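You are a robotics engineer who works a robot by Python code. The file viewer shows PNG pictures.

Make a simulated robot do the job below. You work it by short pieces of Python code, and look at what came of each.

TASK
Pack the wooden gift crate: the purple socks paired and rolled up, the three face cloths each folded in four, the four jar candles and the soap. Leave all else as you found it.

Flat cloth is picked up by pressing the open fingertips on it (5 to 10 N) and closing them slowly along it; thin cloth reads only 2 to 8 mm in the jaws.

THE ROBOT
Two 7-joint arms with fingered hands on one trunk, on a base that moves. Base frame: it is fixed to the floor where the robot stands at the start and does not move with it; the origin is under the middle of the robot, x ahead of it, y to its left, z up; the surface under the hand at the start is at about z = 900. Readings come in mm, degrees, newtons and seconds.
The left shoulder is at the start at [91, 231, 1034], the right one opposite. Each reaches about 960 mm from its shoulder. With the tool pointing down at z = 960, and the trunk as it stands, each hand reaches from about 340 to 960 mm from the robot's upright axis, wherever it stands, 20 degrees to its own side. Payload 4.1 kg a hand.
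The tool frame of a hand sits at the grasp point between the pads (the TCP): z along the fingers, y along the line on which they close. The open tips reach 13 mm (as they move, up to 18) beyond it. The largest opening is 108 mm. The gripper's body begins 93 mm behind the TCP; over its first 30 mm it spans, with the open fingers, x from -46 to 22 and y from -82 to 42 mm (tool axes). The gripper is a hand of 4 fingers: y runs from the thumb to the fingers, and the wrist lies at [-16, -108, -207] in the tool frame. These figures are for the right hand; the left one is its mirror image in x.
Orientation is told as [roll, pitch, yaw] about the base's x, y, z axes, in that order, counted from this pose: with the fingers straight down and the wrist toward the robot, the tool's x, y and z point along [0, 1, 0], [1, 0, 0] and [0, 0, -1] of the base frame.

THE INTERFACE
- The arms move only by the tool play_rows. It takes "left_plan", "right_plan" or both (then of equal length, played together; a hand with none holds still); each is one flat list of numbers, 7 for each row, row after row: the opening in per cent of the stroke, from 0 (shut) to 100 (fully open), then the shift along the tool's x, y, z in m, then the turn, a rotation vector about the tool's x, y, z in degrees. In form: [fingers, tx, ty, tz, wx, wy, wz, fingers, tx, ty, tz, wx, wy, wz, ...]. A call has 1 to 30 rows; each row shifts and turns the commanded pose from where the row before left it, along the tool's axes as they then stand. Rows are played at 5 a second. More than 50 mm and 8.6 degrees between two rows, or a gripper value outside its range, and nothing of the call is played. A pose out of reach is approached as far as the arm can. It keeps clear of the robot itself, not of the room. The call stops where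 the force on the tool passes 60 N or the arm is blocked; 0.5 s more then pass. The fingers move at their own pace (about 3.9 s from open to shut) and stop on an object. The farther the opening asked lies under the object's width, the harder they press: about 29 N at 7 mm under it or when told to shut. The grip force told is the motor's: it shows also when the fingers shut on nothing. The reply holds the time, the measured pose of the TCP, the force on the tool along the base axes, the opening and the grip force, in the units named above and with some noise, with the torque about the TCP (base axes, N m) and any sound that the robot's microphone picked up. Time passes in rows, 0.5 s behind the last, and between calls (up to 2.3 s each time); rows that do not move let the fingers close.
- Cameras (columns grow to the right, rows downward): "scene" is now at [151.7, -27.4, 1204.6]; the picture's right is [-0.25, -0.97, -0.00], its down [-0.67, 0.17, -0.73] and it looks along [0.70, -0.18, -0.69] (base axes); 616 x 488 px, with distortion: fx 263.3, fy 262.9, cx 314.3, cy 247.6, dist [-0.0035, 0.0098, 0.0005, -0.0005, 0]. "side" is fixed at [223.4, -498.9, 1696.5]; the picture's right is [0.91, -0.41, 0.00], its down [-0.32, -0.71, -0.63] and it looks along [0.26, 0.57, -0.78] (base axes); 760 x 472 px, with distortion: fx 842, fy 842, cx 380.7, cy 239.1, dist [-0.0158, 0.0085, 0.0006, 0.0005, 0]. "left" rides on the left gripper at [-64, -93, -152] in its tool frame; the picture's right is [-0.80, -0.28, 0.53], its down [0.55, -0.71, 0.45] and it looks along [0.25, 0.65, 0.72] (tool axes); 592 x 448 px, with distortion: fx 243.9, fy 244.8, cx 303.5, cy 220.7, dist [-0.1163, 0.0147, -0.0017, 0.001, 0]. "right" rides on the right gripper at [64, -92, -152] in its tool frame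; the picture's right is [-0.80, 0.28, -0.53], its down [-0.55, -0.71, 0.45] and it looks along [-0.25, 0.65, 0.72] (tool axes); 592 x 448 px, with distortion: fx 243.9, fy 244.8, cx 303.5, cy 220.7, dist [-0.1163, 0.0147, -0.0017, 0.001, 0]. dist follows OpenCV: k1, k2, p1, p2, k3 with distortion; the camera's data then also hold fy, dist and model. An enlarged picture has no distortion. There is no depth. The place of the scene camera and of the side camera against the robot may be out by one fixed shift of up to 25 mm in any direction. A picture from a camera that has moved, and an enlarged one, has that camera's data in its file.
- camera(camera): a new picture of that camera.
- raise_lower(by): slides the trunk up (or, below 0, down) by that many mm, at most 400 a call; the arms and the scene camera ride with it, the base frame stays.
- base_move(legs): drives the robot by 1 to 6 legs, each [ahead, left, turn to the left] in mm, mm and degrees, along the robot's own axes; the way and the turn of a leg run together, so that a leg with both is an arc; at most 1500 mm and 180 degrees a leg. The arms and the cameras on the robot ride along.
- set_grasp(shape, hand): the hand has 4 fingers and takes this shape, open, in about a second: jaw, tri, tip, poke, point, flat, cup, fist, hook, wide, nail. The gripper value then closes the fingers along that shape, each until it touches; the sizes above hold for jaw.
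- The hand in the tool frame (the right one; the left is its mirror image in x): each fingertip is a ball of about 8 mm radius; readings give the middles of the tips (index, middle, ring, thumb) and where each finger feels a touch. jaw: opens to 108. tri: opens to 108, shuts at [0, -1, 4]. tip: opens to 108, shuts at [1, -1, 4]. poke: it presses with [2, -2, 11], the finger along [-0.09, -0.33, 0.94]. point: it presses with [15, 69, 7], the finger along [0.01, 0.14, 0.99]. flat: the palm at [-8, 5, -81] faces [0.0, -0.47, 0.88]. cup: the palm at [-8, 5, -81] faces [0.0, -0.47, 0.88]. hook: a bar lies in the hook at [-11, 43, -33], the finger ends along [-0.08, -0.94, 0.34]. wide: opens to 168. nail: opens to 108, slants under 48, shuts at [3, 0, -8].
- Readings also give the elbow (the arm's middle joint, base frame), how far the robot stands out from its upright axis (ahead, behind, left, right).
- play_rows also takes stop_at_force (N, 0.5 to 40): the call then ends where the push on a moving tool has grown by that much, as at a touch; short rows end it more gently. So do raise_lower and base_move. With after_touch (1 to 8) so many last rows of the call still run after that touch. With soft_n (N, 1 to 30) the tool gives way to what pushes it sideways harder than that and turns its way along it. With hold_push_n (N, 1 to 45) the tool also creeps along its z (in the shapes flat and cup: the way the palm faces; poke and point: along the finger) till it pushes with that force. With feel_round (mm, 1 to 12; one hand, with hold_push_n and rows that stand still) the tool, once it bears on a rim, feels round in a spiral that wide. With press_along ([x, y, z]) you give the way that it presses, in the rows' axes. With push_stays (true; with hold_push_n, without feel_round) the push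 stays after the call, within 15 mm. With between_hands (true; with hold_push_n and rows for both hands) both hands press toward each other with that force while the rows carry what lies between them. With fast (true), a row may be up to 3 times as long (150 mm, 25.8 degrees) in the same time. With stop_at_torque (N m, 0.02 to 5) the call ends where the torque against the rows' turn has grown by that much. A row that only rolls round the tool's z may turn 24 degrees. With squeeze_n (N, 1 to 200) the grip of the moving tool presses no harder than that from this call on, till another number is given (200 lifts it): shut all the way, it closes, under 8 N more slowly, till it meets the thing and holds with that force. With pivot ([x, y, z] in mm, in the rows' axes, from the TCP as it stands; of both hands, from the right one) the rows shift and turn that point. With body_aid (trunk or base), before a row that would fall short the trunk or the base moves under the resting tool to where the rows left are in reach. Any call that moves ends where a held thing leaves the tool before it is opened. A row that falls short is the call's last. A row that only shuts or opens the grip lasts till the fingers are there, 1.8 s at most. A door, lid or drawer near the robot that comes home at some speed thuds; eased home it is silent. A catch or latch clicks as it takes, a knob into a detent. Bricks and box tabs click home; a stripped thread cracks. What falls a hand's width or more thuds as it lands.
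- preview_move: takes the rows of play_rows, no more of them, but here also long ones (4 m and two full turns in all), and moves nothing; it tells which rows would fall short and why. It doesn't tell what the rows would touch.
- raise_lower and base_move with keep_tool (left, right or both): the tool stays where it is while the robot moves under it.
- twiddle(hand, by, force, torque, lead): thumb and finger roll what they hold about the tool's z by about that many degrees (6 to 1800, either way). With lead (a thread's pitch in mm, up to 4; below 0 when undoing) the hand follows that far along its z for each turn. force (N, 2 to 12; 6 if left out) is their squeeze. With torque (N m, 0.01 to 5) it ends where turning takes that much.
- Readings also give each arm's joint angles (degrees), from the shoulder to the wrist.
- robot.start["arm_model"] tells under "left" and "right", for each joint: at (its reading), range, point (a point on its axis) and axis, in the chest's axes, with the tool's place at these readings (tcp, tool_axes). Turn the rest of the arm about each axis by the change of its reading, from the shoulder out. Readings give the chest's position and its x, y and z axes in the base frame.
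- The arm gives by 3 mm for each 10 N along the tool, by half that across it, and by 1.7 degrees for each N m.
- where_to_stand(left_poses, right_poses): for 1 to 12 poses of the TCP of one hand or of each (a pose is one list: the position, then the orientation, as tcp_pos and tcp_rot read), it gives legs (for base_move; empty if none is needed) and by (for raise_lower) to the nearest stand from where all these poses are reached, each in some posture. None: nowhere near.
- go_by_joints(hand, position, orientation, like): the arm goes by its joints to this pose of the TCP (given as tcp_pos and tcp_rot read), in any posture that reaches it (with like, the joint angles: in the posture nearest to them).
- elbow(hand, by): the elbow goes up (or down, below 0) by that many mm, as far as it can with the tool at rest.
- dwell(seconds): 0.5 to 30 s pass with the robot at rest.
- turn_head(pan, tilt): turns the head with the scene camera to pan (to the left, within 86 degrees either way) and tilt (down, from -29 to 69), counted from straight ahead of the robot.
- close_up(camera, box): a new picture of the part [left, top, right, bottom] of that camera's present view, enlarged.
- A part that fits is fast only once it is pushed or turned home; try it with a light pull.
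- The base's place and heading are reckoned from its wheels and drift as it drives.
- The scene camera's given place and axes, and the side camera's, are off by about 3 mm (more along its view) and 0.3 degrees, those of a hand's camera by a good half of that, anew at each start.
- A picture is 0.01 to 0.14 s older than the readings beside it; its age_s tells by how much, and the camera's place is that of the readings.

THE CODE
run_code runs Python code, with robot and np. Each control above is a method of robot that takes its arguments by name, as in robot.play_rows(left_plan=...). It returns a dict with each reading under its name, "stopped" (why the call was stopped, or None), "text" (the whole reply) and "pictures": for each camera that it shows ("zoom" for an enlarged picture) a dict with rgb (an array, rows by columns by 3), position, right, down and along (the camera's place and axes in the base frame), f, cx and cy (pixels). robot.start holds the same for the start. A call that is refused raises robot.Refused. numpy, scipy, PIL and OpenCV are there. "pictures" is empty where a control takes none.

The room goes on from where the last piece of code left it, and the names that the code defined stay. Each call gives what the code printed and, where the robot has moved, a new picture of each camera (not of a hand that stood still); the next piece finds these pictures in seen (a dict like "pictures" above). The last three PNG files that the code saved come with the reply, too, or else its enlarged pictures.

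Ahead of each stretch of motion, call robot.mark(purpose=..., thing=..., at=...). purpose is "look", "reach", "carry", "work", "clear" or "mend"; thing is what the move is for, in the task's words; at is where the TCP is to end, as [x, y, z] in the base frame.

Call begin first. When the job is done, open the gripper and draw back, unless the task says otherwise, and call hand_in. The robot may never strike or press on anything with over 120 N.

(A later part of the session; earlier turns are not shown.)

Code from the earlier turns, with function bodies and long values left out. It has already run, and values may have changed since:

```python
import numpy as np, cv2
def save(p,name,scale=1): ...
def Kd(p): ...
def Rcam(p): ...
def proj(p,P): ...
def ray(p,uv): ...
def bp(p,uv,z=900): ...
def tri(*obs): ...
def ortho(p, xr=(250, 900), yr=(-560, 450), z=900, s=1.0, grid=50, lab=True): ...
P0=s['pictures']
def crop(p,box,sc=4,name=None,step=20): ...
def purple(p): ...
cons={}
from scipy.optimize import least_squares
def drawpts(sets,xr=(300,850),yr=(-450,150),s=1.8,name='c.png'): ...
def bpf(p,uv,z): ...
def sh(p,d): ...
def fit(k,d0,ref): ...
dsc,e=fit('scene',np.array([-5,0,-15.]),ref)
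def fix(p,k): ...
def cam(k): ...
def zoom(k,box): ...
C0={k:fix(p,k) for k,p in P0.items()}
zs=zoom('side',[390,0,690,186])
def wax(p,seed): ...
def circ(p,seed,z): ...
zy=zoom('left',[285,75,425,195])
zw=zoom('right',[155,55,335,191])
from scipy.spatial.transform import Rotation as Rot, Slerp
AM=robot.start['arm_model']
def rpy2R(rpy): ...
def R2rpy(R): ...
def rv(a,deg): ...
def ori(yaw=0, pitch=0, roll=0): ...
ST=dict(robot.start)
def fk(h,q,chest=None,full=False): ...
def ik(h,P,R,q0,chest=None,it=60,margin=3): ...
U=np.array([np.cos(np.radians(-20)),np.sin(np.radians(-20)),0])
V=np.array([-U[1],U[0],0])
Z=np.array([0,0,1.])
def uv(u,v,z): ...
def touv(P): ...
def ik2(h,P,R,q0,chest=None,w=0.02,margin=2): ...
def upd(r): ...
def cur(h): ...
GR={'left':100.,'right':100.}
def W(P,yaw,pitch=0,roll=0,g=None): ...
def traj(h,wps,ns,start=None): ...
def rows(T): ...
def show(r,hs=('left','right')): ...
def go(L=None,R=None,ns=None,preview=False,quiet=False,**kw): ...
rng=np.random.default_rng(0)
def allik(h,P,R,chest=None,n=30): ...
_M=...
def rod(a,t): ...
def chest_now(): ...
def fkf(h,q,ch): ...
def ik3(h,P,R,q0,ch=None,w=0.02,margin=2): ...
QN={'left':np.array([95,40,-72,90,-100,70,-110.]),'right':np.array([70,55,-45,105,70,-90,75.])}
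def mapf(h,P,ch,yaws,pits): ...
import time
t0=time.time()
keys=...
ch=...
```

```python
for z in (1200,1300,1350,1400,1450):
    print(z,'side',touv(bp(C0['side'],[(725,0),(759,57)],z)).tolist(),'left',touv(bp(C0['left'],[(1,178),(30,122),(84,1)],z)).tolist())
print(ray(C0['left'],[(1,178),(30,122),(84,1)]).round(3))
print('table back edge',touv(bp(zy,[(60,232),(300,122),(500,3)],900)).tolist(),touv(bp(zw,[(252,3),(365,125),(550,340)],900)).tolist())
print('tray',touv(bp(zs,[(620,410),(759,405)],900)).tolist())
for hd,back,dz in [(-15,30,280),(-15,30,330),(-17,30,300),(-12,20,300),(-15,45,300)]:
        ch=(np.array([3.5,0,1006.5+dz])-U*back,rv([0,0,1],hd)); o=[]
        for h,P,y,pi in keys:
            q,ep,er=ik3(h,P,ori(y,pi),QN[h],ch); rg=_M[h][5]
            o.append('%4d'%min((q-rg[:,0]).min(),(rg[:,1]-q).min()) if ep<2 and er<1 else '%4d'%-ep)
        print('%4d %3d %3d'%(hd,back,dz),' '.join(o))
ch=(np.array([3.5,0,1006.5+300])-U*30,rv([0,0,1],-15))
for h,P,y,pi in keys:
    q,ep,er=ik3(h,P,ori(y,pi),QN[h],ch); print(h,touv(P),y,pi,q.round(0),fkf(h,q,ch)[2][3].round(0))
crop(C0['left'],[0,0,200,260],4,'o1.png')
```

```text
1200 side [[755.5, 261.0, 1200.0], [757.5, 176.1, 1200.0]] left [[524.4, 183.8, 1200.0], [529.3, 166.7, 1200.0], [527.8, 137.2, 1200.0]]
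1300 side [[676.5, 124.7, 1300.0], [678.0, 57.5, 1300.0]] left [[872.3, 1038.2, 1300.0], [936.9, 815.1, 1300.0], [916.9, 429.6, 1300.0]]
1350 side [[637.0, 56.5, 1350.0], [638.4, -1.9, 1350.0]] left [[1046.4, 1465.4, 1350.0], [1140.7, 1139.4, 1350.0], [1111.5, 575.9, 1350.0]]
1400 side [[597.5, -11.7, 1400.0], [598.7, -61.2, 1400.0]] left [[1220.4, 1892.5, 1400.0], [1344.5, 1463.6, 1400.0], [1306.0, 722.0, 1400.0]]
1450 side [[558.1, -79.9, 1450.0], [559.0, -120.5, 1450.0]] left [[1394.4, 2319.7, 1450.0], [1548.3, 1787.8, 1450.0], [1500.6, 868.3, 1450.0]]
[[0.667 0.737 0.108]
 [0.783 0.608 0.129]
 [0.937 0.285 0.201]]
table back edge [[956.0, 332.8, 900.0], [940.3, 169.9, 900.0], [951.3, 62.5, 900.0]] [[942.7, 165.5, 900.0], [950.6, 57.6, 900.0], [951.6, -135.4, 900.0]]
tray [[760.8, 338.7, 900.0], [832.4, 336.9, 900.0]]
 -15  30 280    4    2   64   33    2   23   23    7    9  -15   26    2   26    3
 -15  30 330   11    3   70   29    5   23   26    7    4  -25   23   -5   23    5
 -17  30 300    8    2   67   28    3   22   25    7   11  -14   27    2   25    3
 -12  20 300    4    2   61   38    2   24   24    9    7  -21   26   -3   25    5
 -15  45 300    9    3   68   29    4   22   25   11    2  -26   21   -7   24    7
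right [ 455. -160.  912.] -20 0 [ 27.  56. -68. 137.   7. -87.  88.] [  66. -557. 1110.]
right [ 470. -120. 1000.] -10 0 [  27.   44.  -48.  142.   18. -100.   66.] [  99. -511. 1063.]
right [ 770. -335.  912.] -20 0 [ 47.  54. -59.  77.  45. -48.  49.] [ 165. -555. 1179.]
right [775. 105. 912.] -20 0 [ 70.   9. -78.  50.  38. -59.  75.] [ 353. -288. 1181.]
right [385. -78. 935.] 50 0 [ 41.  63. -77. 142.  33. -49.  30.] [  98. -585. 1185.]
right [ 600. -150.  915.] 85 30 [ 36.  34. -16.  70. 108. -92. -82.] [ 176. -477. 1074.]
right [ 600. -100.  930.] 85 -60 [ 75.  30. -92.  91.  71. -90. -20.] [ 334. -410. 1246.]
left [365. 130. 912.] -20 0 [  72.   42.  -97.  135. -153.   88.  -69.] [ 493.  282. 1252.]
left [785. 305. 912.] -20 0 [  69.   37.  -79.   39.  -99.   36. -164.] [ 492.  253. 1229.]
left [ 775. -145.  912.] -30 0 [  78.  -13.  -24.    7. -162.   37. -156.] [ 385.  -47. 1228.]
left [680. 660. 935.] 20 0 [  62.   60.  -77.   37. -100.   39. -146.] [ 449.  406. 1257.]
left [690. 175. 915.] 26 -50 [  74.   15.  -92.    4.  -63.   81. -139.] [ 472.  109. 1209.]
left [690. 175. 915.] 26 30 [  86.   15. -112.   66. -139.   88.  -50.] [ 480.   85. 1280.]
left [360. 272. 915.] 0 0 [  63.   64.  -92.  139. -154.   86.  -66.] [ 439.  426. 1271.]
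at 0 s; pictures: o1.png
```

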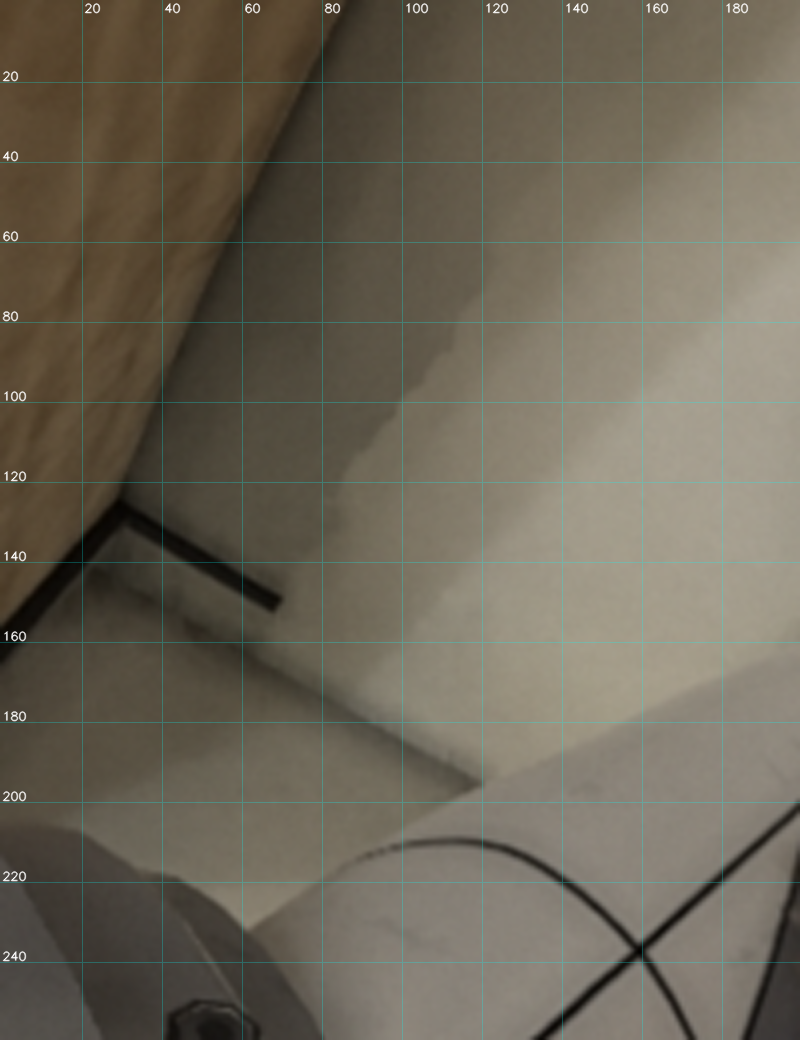

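```python
robot.mark(purpose='reach',thing='purple socks',at=[390,0,915])
r=upd(robot.raise_lower(by=290,keep_tool='both')); show(r)
if not r['stopped']:
    r=upd(robot.base_move(legs=[[-28,8,-17]],keep_tool='both')); show(r)
print(r['text'])
```

```text
t 4.7 stopped: None
  left pos [596.7, 1.0, 1039.1] uv [560.4 205. ] rot [0.0, 0.0, 0.0] F [0.1, -0.9, 1.2] open 107.6 grip 0.1 q [  87   38  -80  103 -126   79  -91]
  right pos [514.8, -437.2, 1018.8] uv [ 633.3 -234.8] rot [0.1, 0.2, -0.1] F [-0.9, 2.5, -1.3] open 107.8 grip 0.0 q [  1  82 -14 132  46 -60  52]
t 7.8 stopped: None
  left pos [597.6, 1.0, 1039.8] uv [561.2 205.3] rot [-0.1, -0.1, -0.1] F [-0.7, -0.6, 0.0] open 107.6 grip 0.0 q [  83   58  -82  113 -126   80  -85]
  right pos [515.6, -436.6, 1019.1] uv [ 633.8 -233.9] rot [-0.2, 0.1, 0.0] F [-2.2, -0.7, -1.1] open 107.8 grip 0.0 q [ 37  58 -38 117  47 -72  39]
time: 7.8
left_tcp_pos: [597.6, 1.0, 1039.8]
left_tcp_rot: [-0.1, -0.1, -0.1]
left_ft_force: [-0.7, -0.6, 0.0]
left_ft_torque: [-0.19, -0.08, 0.23]
left_opening: 107.6
left_finger_force: 0.0
left_shape: jaw
left_fingertips: [[-9.1, 61.0, 4.0], [10.2, 61.7, 3.7], [28.8, 61.2, -0.1], [6.8, -60.5, 1.5]]
left_joint angles: [82.8, 58.4, -81.5, 112.6, -125.8, 79.9, -85.4]
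left_elbow: [490.0, 337.0, 1348.0]
right_tcp_pos: [515.6, -436.6, 1019.1]
right_tcp_rot: [-0.2, 0.1, 0.0]
right_ft_force: [-2.2, -0.7, -1.1]
right_ft_torque: [-0.02, -0.61, -0.1]
right_opening: 107.8
right_finger_force: 0.0
right_shape: jaw
right_fingertips: [[9.5, 61.2, 4.0], [-10.5, 62.0, 3.5], [-27.9, 62.5, -0.6], [-6.6, -60.8, 2.1]]
right_joint angles: [37.2, 57.5, -37.7, 117.2, 46.6, -71.9, 39.4]
right_elbow: [94.0, -577.0, 1151.0]
trunk travel left (down, up): [-801.0, 139.0]
robot x, y, heading: [-27.3, 11.7, -17.1]
stands out: [730.0, 290.0, 540.0, 610.0]
chest position: [-20.6, 9.5, 1294.5]
chest axes: [[0.9564, -0.2919, -0.0045], [0.2919, 0.9564, 0.0003], [0.0042, -0.0016, 1.0]]
head pan, tilt: [-14.6, 43.3]
at 8 s; pictures: scene, side
```

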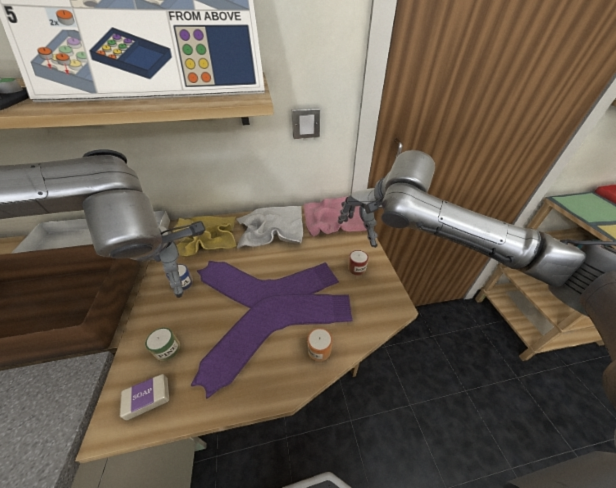

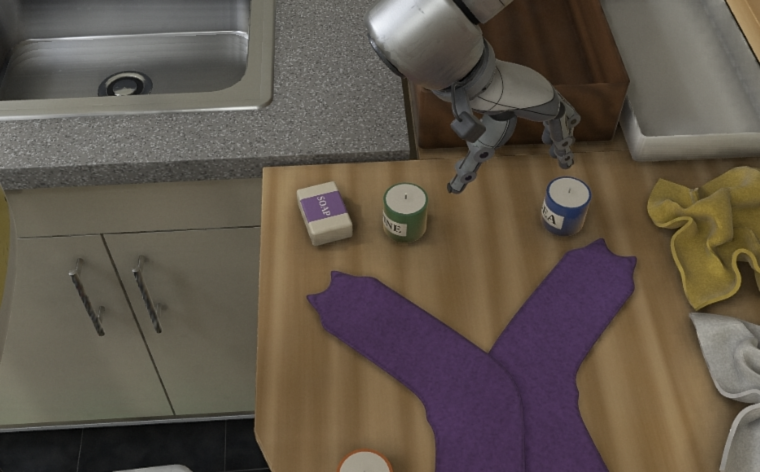

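```python
robot.mark(purpose='look',thing='sheet on the shelf and the gift crate',at=ST['left_tcp_pos'])
r=upd(robot.turn_head(pan=12,tilt=22)); print(r['stopped'],r['head pan, tilt'])
p=cam('scene')
z=zoom('scene',[80,20,420,290])
```

```text
None [12.0, 21.9]
at 9 s; pictures: scene, side, 019_zoom.png
```

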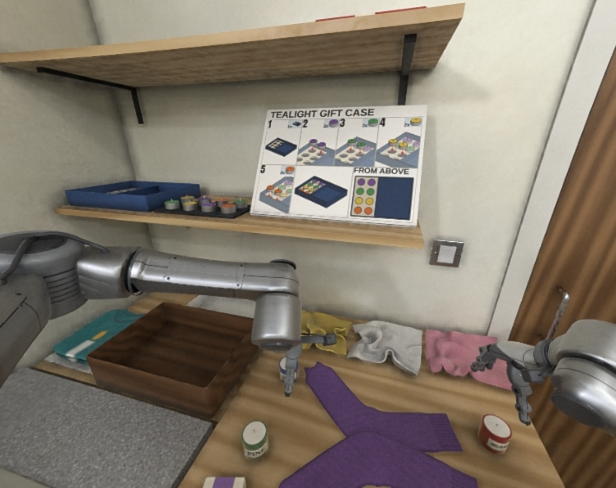

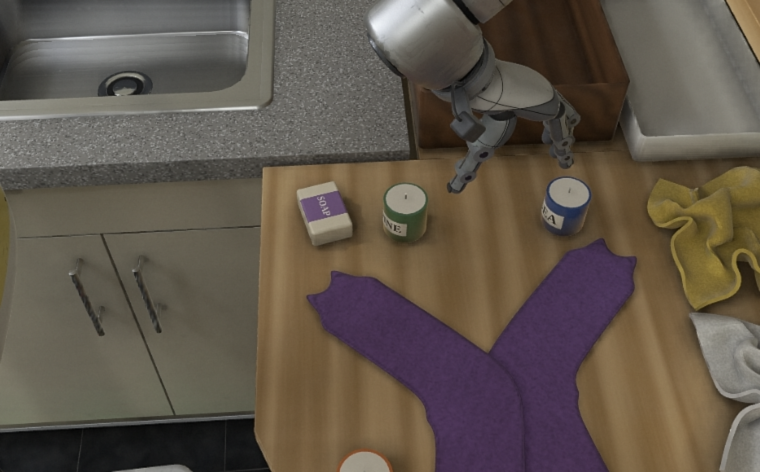

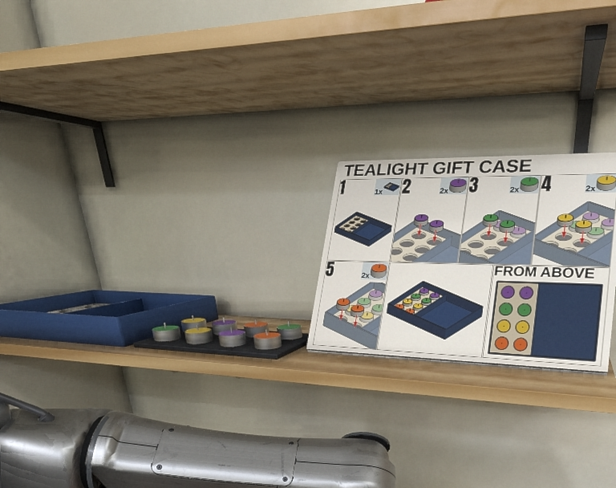

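```python
print('shelf',touv(bp(p,[(424,248),(250,232),(57,213)],1305)).tolist())
print('crate rim',touv(bp(p,[(163,303),(86,359),(204,388),(253,320)],1000)).tolist())
robot.mark(purpose='look',thing='purple socks',at=ST['left_tcp_pos'])
r=upd(robot.turn_head(pan=6,tilt=50))
p=cam('scene')
def contour(p,mask=purple,k=4):
    big=cv2.resize(np.ascontiguousarray(p['rgb']),None,fx=k,fy=k,interpolation=cv2.INTER_CUBIC)
    m=mask(big); m=cv2.morphologyEx(m,cv2.MORPH_OPEN,np.ones((3,3),np.uint8))
    cs,_=cv2.findContours(m,cv2.RETR_EXTERNAL,cv2.CHAIN_APPROX_NONE)
    c=max(cs,key=cv2.contourArea)[:,0,:]; u=(c+.5)/k-.5; H,Wd=p['rgb'].shape[:2]
    return u[(u[:,0]>2)&(u[:,0]<Wd-3)&(u[:,1]>2)&(u[:,1]<H-3)]
z=zoom('scene',[200,170,460,376])
cz=contour(z,k=2)
refall=np.r_[bpf(P0['left'],cons['left'],903),bpf(P0['right'],cons['right'],903),bpf(C0['side'],cons['side'],903)]
drawpts([bpf(z,cz,903),refall,bpf(cam('left'),contour(cam('left')),903),bpf(cam('right'),contour(cam('right')),903)])
def orthoT(p,ur=(270,970),vr=(-380,400),z=902,s=1.4,grid=50):
    q=dict(p); M=np.array([U,V,Z])
    q['position']=M@np.array(p['position'],float)
    for k in('right','down','along'): q[k]=M@np.array(p[k],float)
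    return ortho(q,ur,vr,z,s,grid)
save(orthoT(z),'o1.png')
```

```text
shelf [[693.3, -52.4, 1305.0], [694.2, 353.1, 1305.0], [707.4, 1022.9, 1305.0]]
crate rim [[739.7, 736.8, 1000.0], [484.8, 732.4, 1000.0], [486.9, 388.9, 1000.0], [735.0, 395.7, 1000.0]]
at 10 s; pictures: scene, side, c.png, o1.png
```

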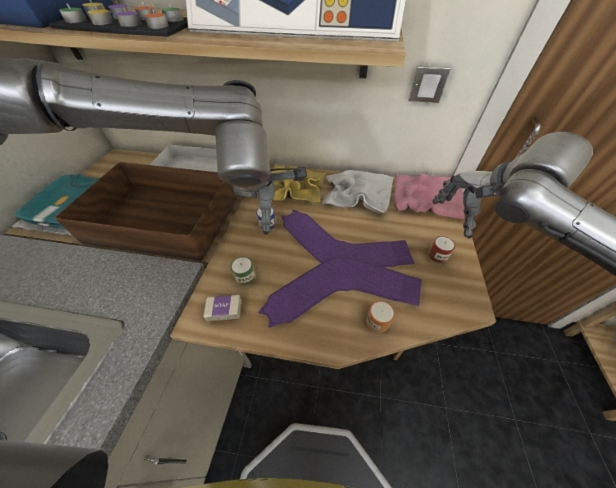

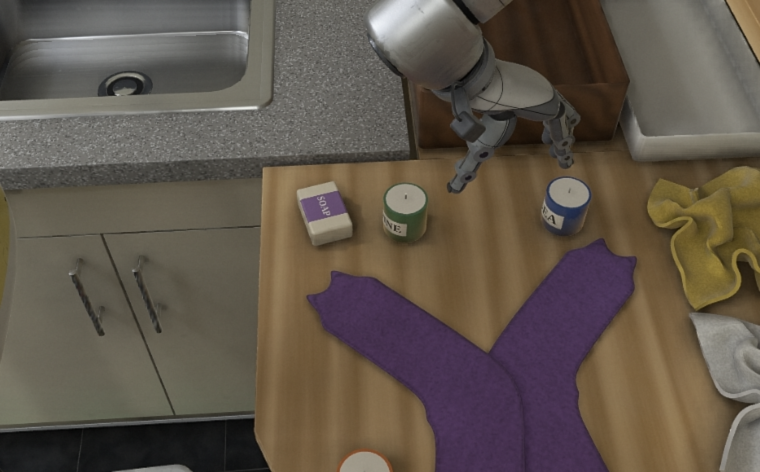

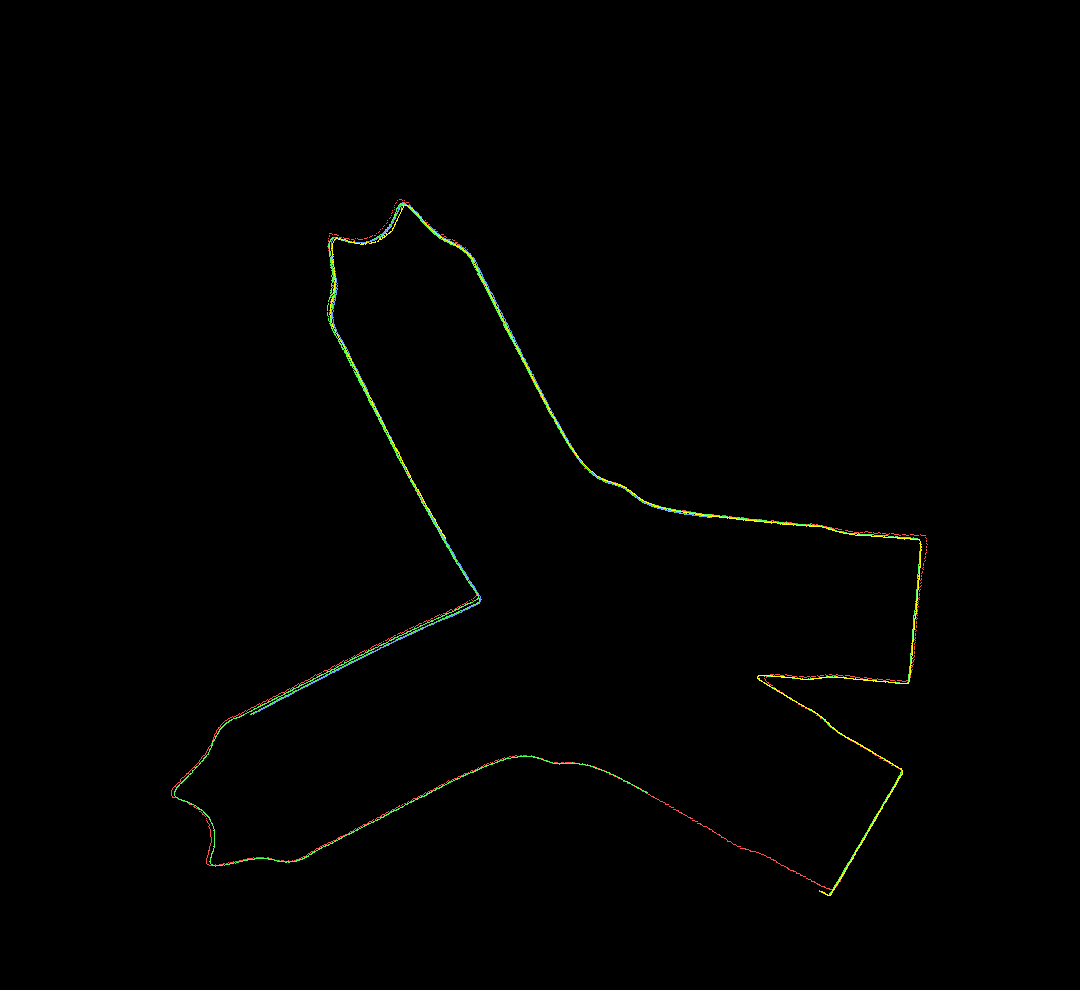

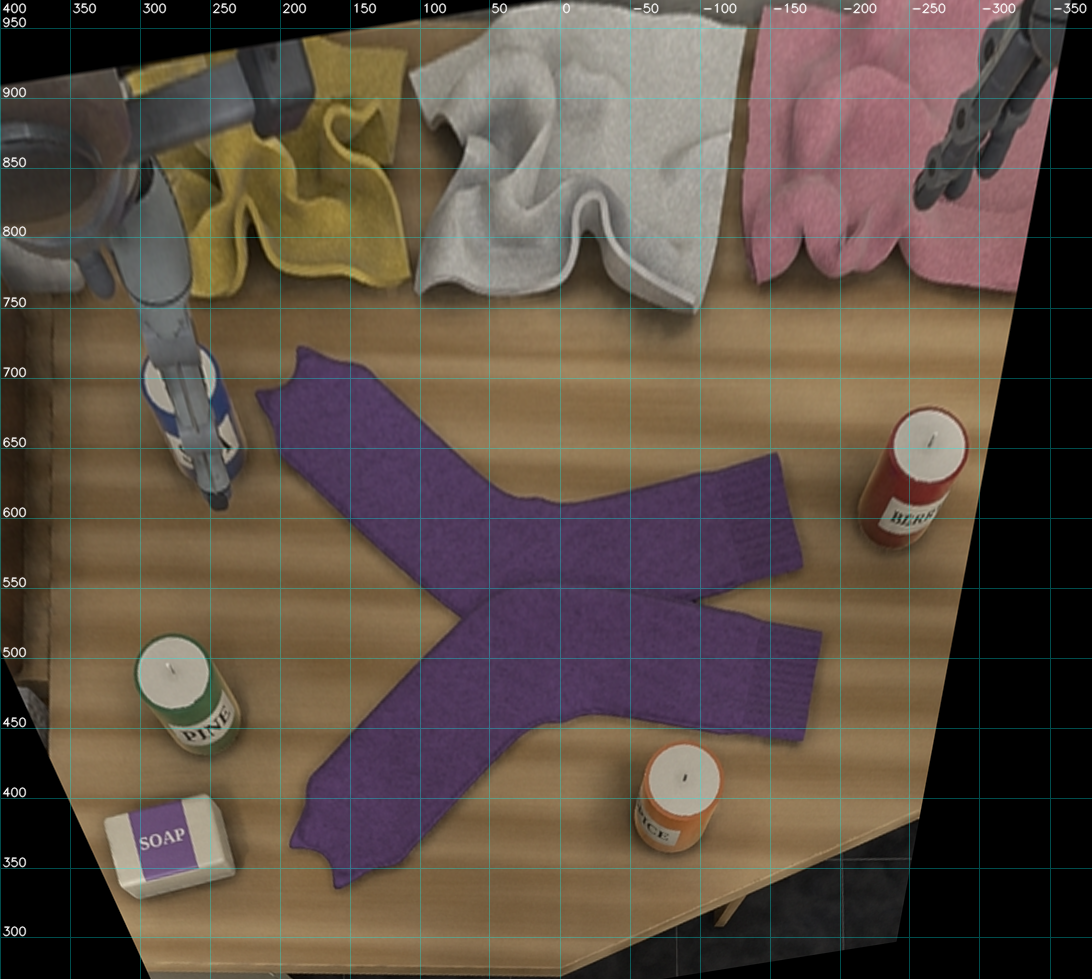

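```python
dsc=dsc+np.array([-1.5,0,0])
def Wt(u,v,z,yaw,pitch=0,roll=0,g=None): return W(uv(u,v,z),yaw,pitch,roll,g)
L=[Wt(440,160,1005,-12,0,0,58),Wt(371,137,935,-18,1,0,27)]
R=[Wt(525,-180,990,-10,0,0,58),Wt(464,-145,935,-18,1,0,27)]
go(L=L,R=R,ns=[8,7],preview=True)
L2=L+[Wt(371,137,915,-18,1),Wt(400,140,1000,-18),Wt(500,148,1080,-18),Wt(610,156,1015,-18),Wt(662,160,922,-18)]
R2=R+[Wt(464,-145,915,-18,1),Wt(475,-143,955,-18),Wt(510,-137,988,-18),Wt(565,-131,955,-18),Wt(592,-127,922,-18)]
go(L=L2,R=R2,ns=[5,5,2,4,4,4,4],preview=True)
```

```text
left max step 22.2 max turn 2.0
right max step 20.7 max turn 1.7
every row is in reach
left fingertips at the last pose, as now bent (base frame): [[450.0, -25.0, 933.0], [457.0, -7.0, 933.0], [462.0, 10.0, 937.0], [339.0, 28.0, 932.0]]
right fingertips at the last pose, as now bent (base frame): [[446.0, -305.0, 933.0], [442.0, -323.0, 933.0], [436.0, -340.0, 937.0], [325.0, -282.0, 933.0]]
left max step 36.6 max turn 3.1
right max step 32.5 max turn 2.6
every row is in reach
left fingertips at the last pose, as now bent (base frame): [[731.0, -103.0, 919.0], [738.0, -85.0, 919.0], [743.0, -68.0, 923.0], [620.0, -50.0, 921.0]]
right fingertips at the last pose, as now bent (base frame): [[573.0, -331.0, 919.0], [568.0, -350.0, 919.0], [563.0, -367.0, 923.0], [452.0, -309.0, 921.0]]
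at 10 s; pictures: scene, side
```

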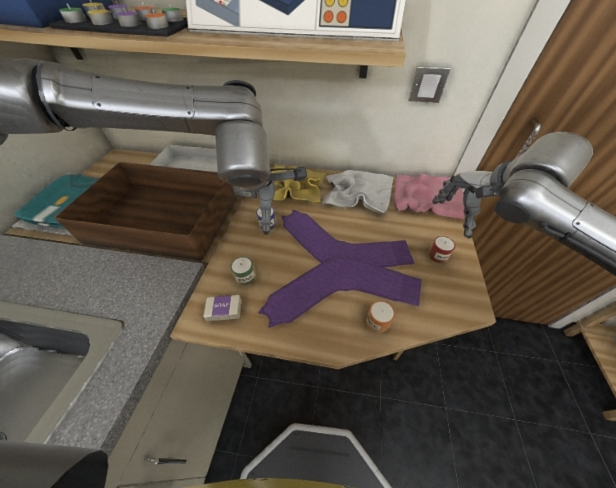

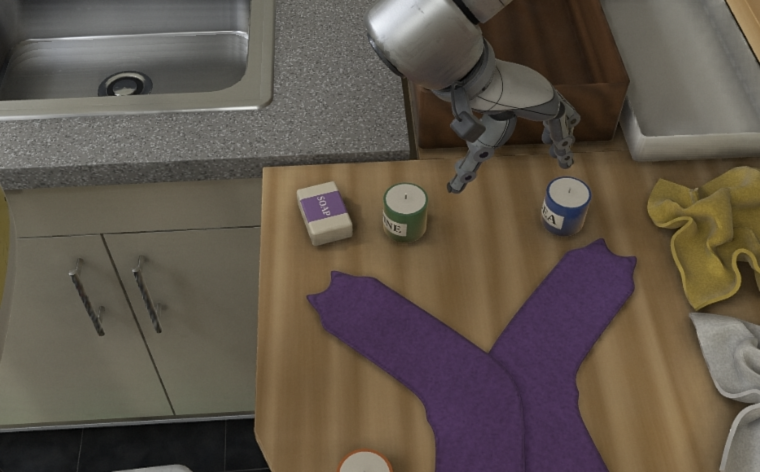

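```python
robot.mark(purpose='reach',thing='near purple sock, toe and cuff',at=uv(371,137,915).round().tolist())
L=[Wt(440,160,1005,-12,0,0,60),Wt(372,137,928,-18,1,0,29)]
R=[Wt(525,-180,990,-10,0,0,60),Wt(466,-145,928,-18,1,0,29)]
r=go(L=L,R=R,ns=[8,7])
def tips(h):
    r=ST[h+'_tcp_rot']; R=rpy2R(r); T=np.array(ST[h+'_fingertips'],float)
    return touv(np.array(ST[h+'_tcp_pos'])+T@R.T)
for h in('left','right'): print(h,ST[h+'_fingertips'],tips(h).tolist())
```

```text
t 14.6 stopped: None
  left pos [395.3, 1.7, 928.2] uv [370.9 136.8] rot [0.0, -1.2, -18.0] F [0.2, -0.3, -0.3] open 29.9 grip 0.0 q [  70   46  -91  140 -151   93  -69]
  right pos [387.4, -295.3, 929.2] uv [ 465. -145.] rot [-0.1, -1.0, -18.0] F [-1.0, 0.3, -0.9] open 29.5 grip 0.1 q [ 22  44 -54 137   7 -95  71]
  | left joints allow a turn about the tool's z of: [150.0, -330.0] | right joints allow a turn about the tool's z of: [20.0, -310.0]
left [[-9.2, 23.8, 3.3], [10.1, 23.1, 4.4], [26.9, 24.2, 0.1], [1.3, -24.1, 3.3]] [[395.0, 128.4, 925.4], [393.7, 147.7, 924.3], [394.1, 164.5, 928.6], [346.8, 137.3, 924.4]]
right [[9.3, 24.2, 3.8], [-10.2, 23.2, 3.9], [-27.4, 23.9, 0.6], [-2.2, -23.7, 2.9]] [[489.0, -134.9, 925.8], [488.6, -154.4, 925.7], [489.9, -171.5, 929.1], [441.5, -148.0, 925.9]]
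at 15 s; pictures: scene, right, left, side
```

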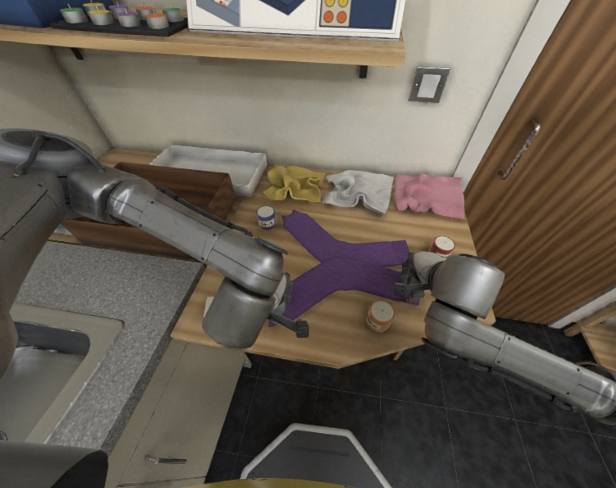

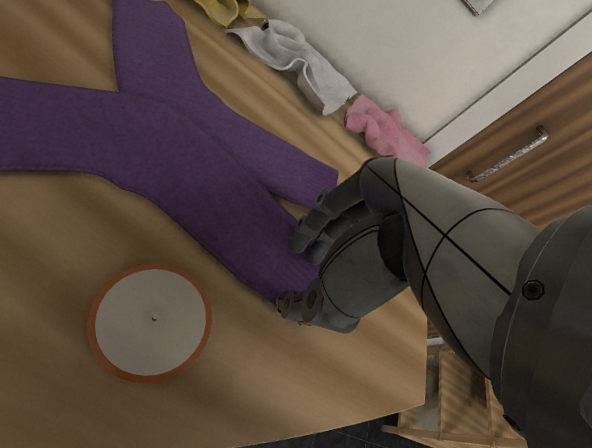

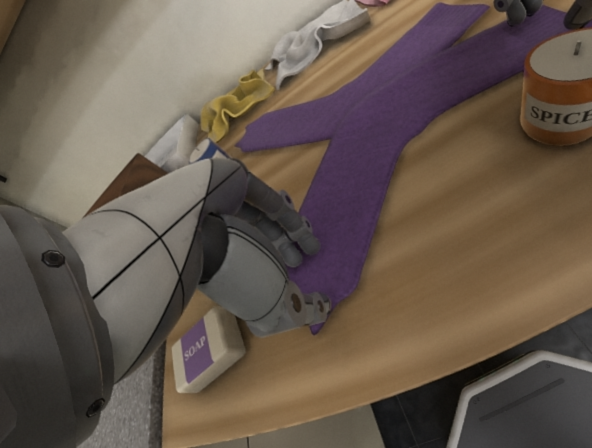

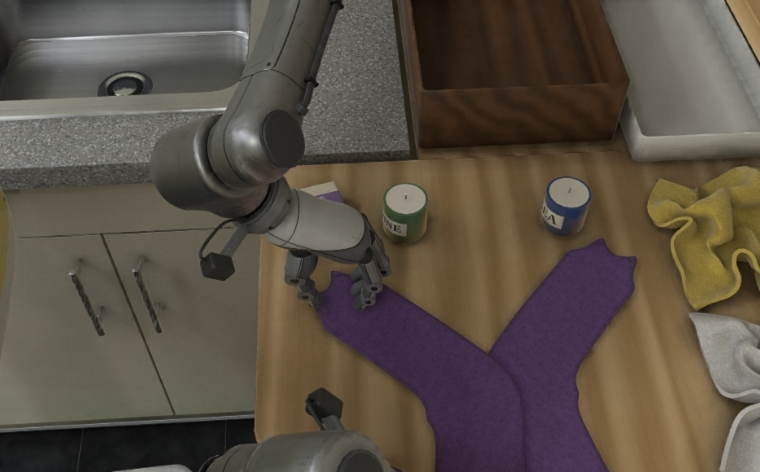

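```python
def pinch(hs,down=8,n=6,settle=5,step=4.2,g1=0,**kw):
    g0=max(GR[h] for h in hs); k=int(np.ceil((g0-g1)/step)); plans={}
    for h in hs:
        R=rpy2R(ST[h+'_tcp_rot']); d=R.T@np.array([0,0,-down/2000.])
        p=([[GR[h],*d,0,0,0]]*2 if down else [])+[[GR[h],0,0,0,0,0,0]]*settle+[[g,0,0,0,0,0,0] for g in np.linspace(GR[h],g1,k+1)[1:]]+[[g1,0,0,0,0,0,0]]*2
        plans[h+'_plan']=np.array(p,float).ravel().tolist()
    r=upd(robot.play_rows(**plans,hold_push_n=n,**kw))
    for h in hs: GR[h]=g1
    show(r,hs); return r
r=pinch(('left','right'))
for h in('left','right'): print(h,ST[h+'_fingertips'],tips(h).tolist())
zl=zoom('left',[240,210,400,345]); zr=zoom('right',[220,200,380,335])
```

```text
t 20.1 stopped: None
  left pos [395.5, 2.6, 913.4] uv [370.8 137.7] rot [0.0, -1.3, -17.9] F [0.5, 1.1, 7.4] open 3.8 grip 29.2 q [  69   46  -92  138 -154   93  -69]
  right pos [388.3, -295.5, 912.4] uv [ 465.9 -144.9] rot [-0.1, -1.2, -18.0] F [0.3, 2.3, 6.0] open 1.3 grip 29.2 q [ 20  44 -55 135   5 -92  71]
  | left_mean force: [-0.21, 0.22, 4.76] | right_mean force: [0.36, 1.49, 5.21] | left joints allow a turn about the tool's z of: [150.0, -330.0] | right joints allow a turn about the tool's z of: [30.0, -310.0]
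left [[-15.6, 7.2, 3.0], [9.9, 9.1, 3.4], [26.9, 5.5, 0.1], [-2.1, -2.7, 0.8]] [[378.6, 122.4, 910.6], [379.6, 147.9, 910.2], [375.3, 164.8, 913.4], [368.2, 135.5, 912.5]]
right [[13.6, 3.4, 2.6], [-10.7, 7.8, 2.9], [-26.5, 3.8, 0.1], [2.9, -0.9, -0.6]] [[468.9, -131.2, 909.8], [474.2, -155.3, 909.7], [470.7, -171.2, 912.4], [464.9, -142.0, 913.0]]
at 21 s; pictures: scene, right, left, side, 035_zoom.png, 036_zoom.png
```

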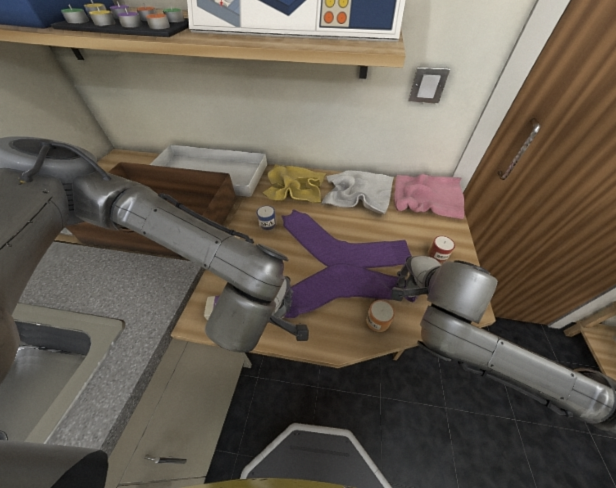

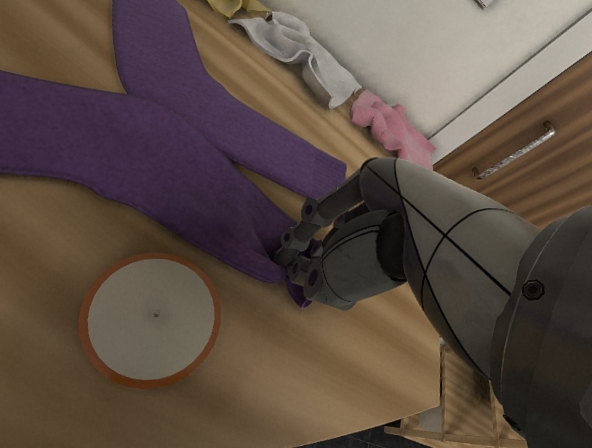

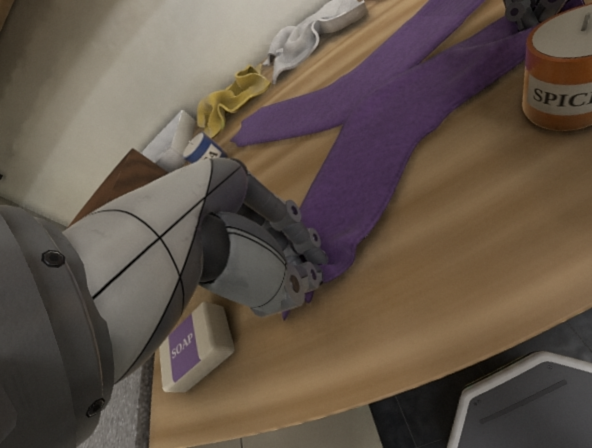

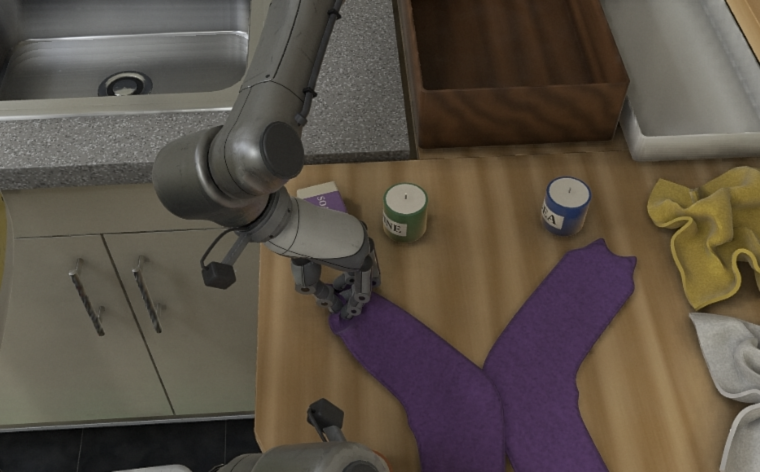

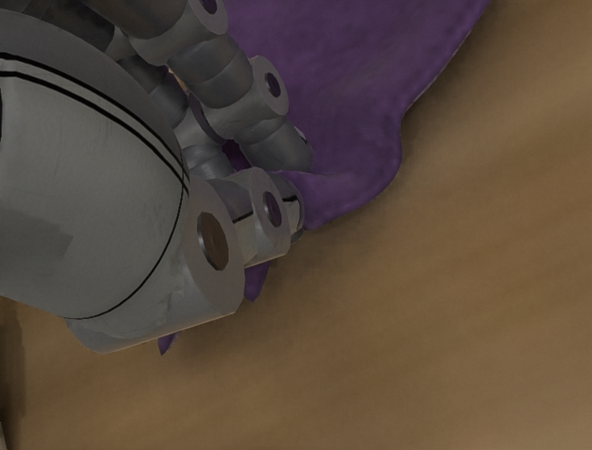

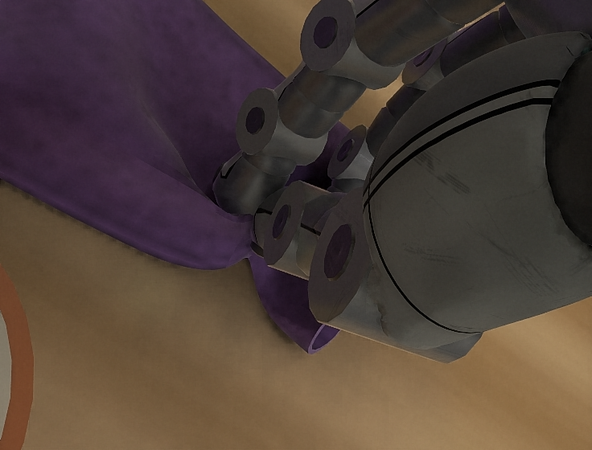

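```python
robot.mark(purpose='work',thing='pair the purple socks: turn the near sock over onto the far one',at=uv(662,160,922).round().tolist())
L=[Wt(378,138,950,-18,0),Wt(425,142,1035,-18),Wt(495,148,1080,-18)]
R=[Wt(468,-145,930,-18,0),Wt(480,-142,968,-18),Wt(505,-138,990,-18)]
r=go(L=L,R=R,ns=[3,4,4])
z=zoom('scene',[200,170,460,376])
```

```text
t 22.7 stopped: stopped in row 6 (right hand): the held thing left the tool; the commanded pose is now the measured one
  left pos [431.0, -7.7, 1009.5] uv [407.6 140.2] rot [0.1, 0.5, -18.0] F [-0.7, -0.6, -1.2] open 0.0 grip 28.9 q [  80   53  -83  138 -134   88  -76]
  right pos [397.0, -296.3, 953.8] uv [ 474.4 -142.6] rot [0.4, 0.0, -18.0] F [-1.4, 0.5, -0.6] open 0.0 grip 28.8 q [ 24  43 -51 138  12 -98  70]
  | left joints allow a turn about the tool's z of: [60.0, -290.0] | right joints allow a turn about the tool's z of: [20.0, -280.0] | stopped in row 6 (right hand): the held thing left the tool; the commanded pose is now the measured one
at 23 s; pictures: scene, right, left, side, 039_zoom.png
```

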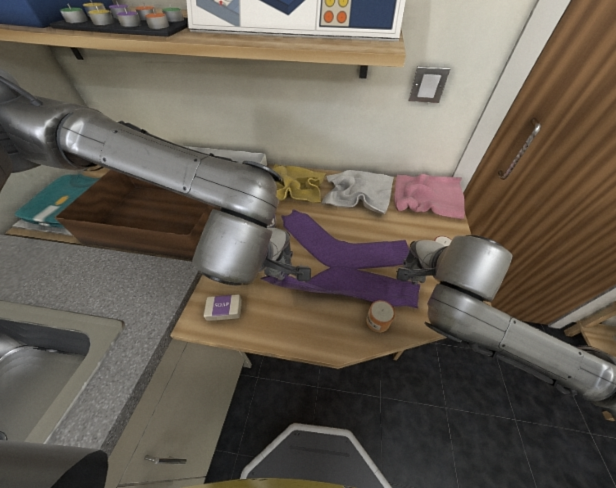

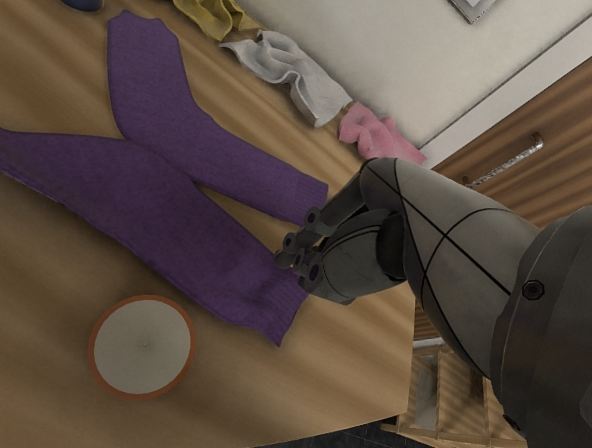

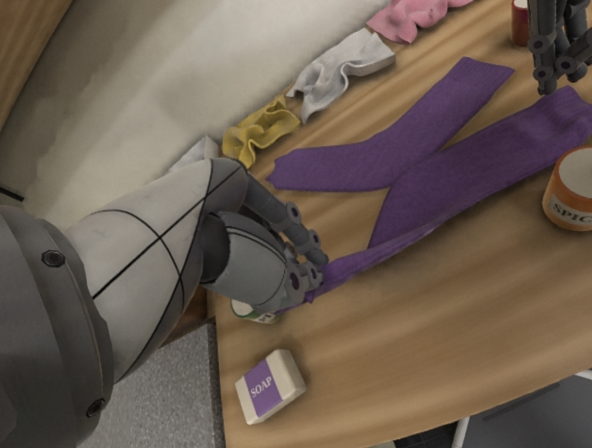

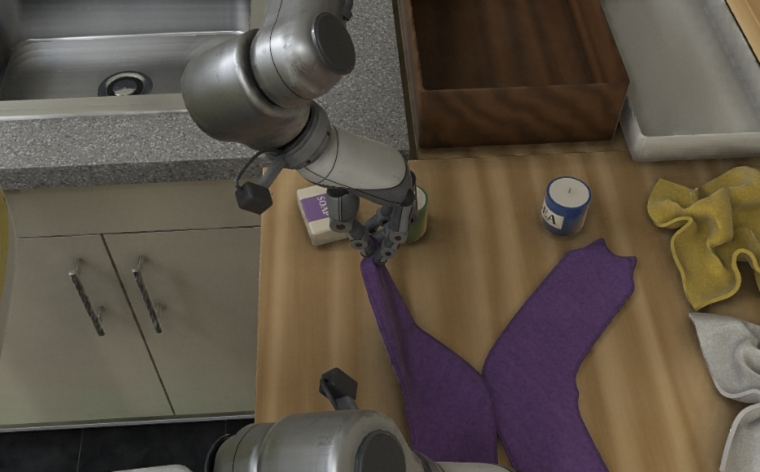

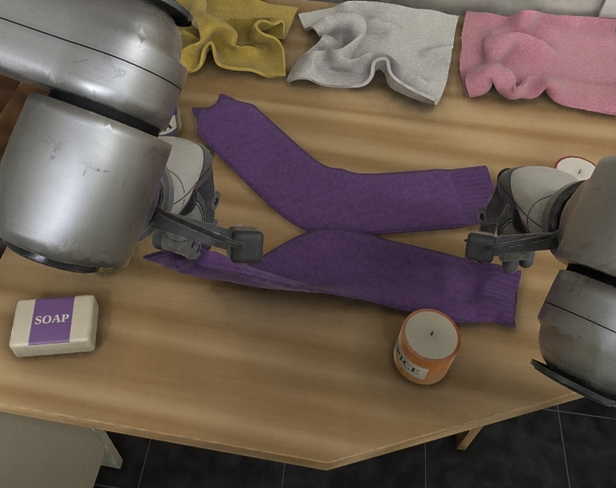

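```python
for h in('left','right'): print(h,ST[h+'_fingertips'],tips(h).tolist())
save(orthoT(z,ur=(380,760),vr=(-250,280),s=2),'o1.png')
zl=zoom('left',[260,220,400,326]); zr=zoom('right',[190,200,390,360])
save(zl,'o2.png',1.5); save(zr,'o3.png',1.5)
```

```text
left [[-9.8, 7.3, 4.4], [8.7, 8.1, 3.9], [27.4, 2.3, -0.3], [-1.7, -2.4, 0.9]] [[415.2, 130.6, 1005.0], [415.4, 149.2, 1005.5], [409.0, 167.6, 1009.8], [405.3, 138.4, 1008.6]]
right [[12.6, 6.2, 4.9], [-10.7, -4.5, -1.5], [-26.9, 1.3, 0.6], [5.9, 14.9, -5.4]] [[480.2, -129.8, 949.0], [470.3, -153.5, 955.2], [476.6, -169.5, 953.0], [489.1, -136.3, 959.2]]
at 23 s; pictures: o1.png, o2.png, o3.png
```

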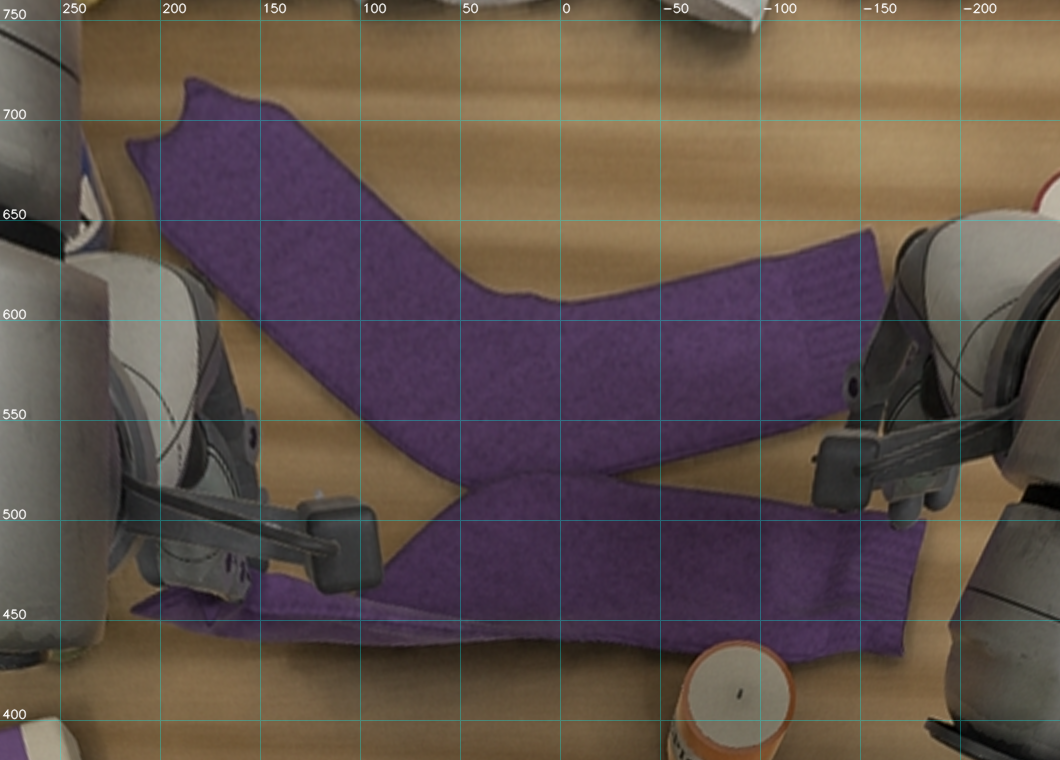

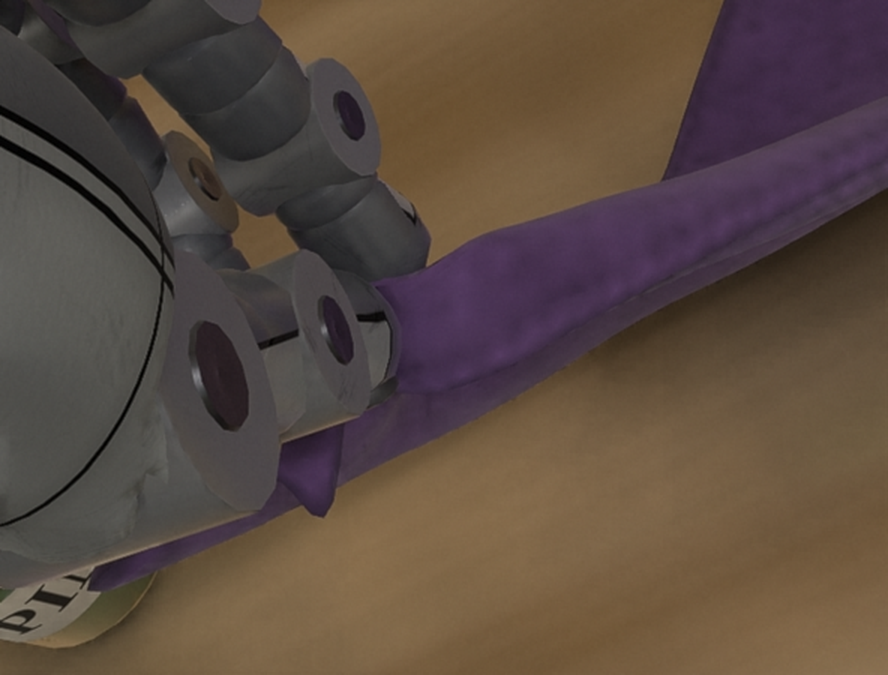

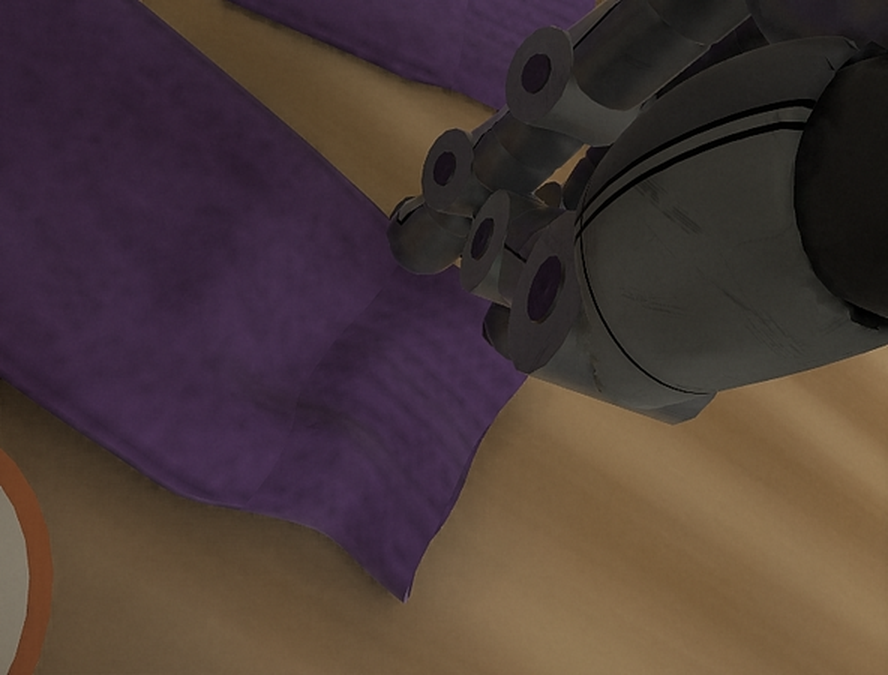

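```python
robot.mark(purpose='mend',thing='cuff of the near purple sock',at=uv(458,-143,913).round().tolist())
r=go(R=[Wt(465,-143,945,-18,1,0,20),Wt(459,-143,924,-18,1,0,33)],ns=[4,3])
print(ST['right_fingertips'],tips('right').tolist())
r=pinch(('right',),down=6,n=6,settle=4,squeeze_n=10)
print(ST['right_fingertips'],tips('right').tolist())
zr=zoom('right',[220,200,380,335])
```

```text
t 25.1 stopped: None
  right pos [382.7, -290.9, 924.4] uv [ 459.1 -142.5] rot [0.0, -1.2, -18.0] F [-0.5, 2.7, -1.1] open 33.5 grip 0.0 q [ 20  43 -54 137   5 -95  71]
  | right joints allow a turn about the tool's z of: [20.0, -310.0]
[[7.5, 25.7, 4.8], [-9.9, 26.3, 4.6], [-26.9, 26.2, -0.2], [-1.9, -26.7, 3.3]] [[484.6, -134.1, 920.1], [485.8, -151.4, 920.4], [486.2, -168.4, 925.1], [432.6, -145.3, 920.5]]
t 29.8 stopped: None
  right pos [383.0, -291.1, 912.6] uv [ 459.5 -142.6] rot [0.1, -1.5, -18.0] F [0.6, 0.7, 7.0] open 10.6 grip 9.9 q [ 19  43 -55 136   4 -93  71]
  | left_mean force: [-0.39, -0.93, -1.33] | right_mean force: [0.11, 0.6, 5.74] | right joints allow a turn about the tool's z of: [30.0, -310.0]
[[8.0, 10.7, 2.8], [-9.8, 12.7, 3.0], [-28.4, 9.0, 1.0], [0.9, -6.1, 0.7]] [[469.9, -134.2, 910.1], [472.6, -151.9, 909.9], [469.5, -170.6, 911.8], [453.4, -141.9, 911.7]]
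at 30 s; pictures: scene, right, side, 045_zoom.png
```

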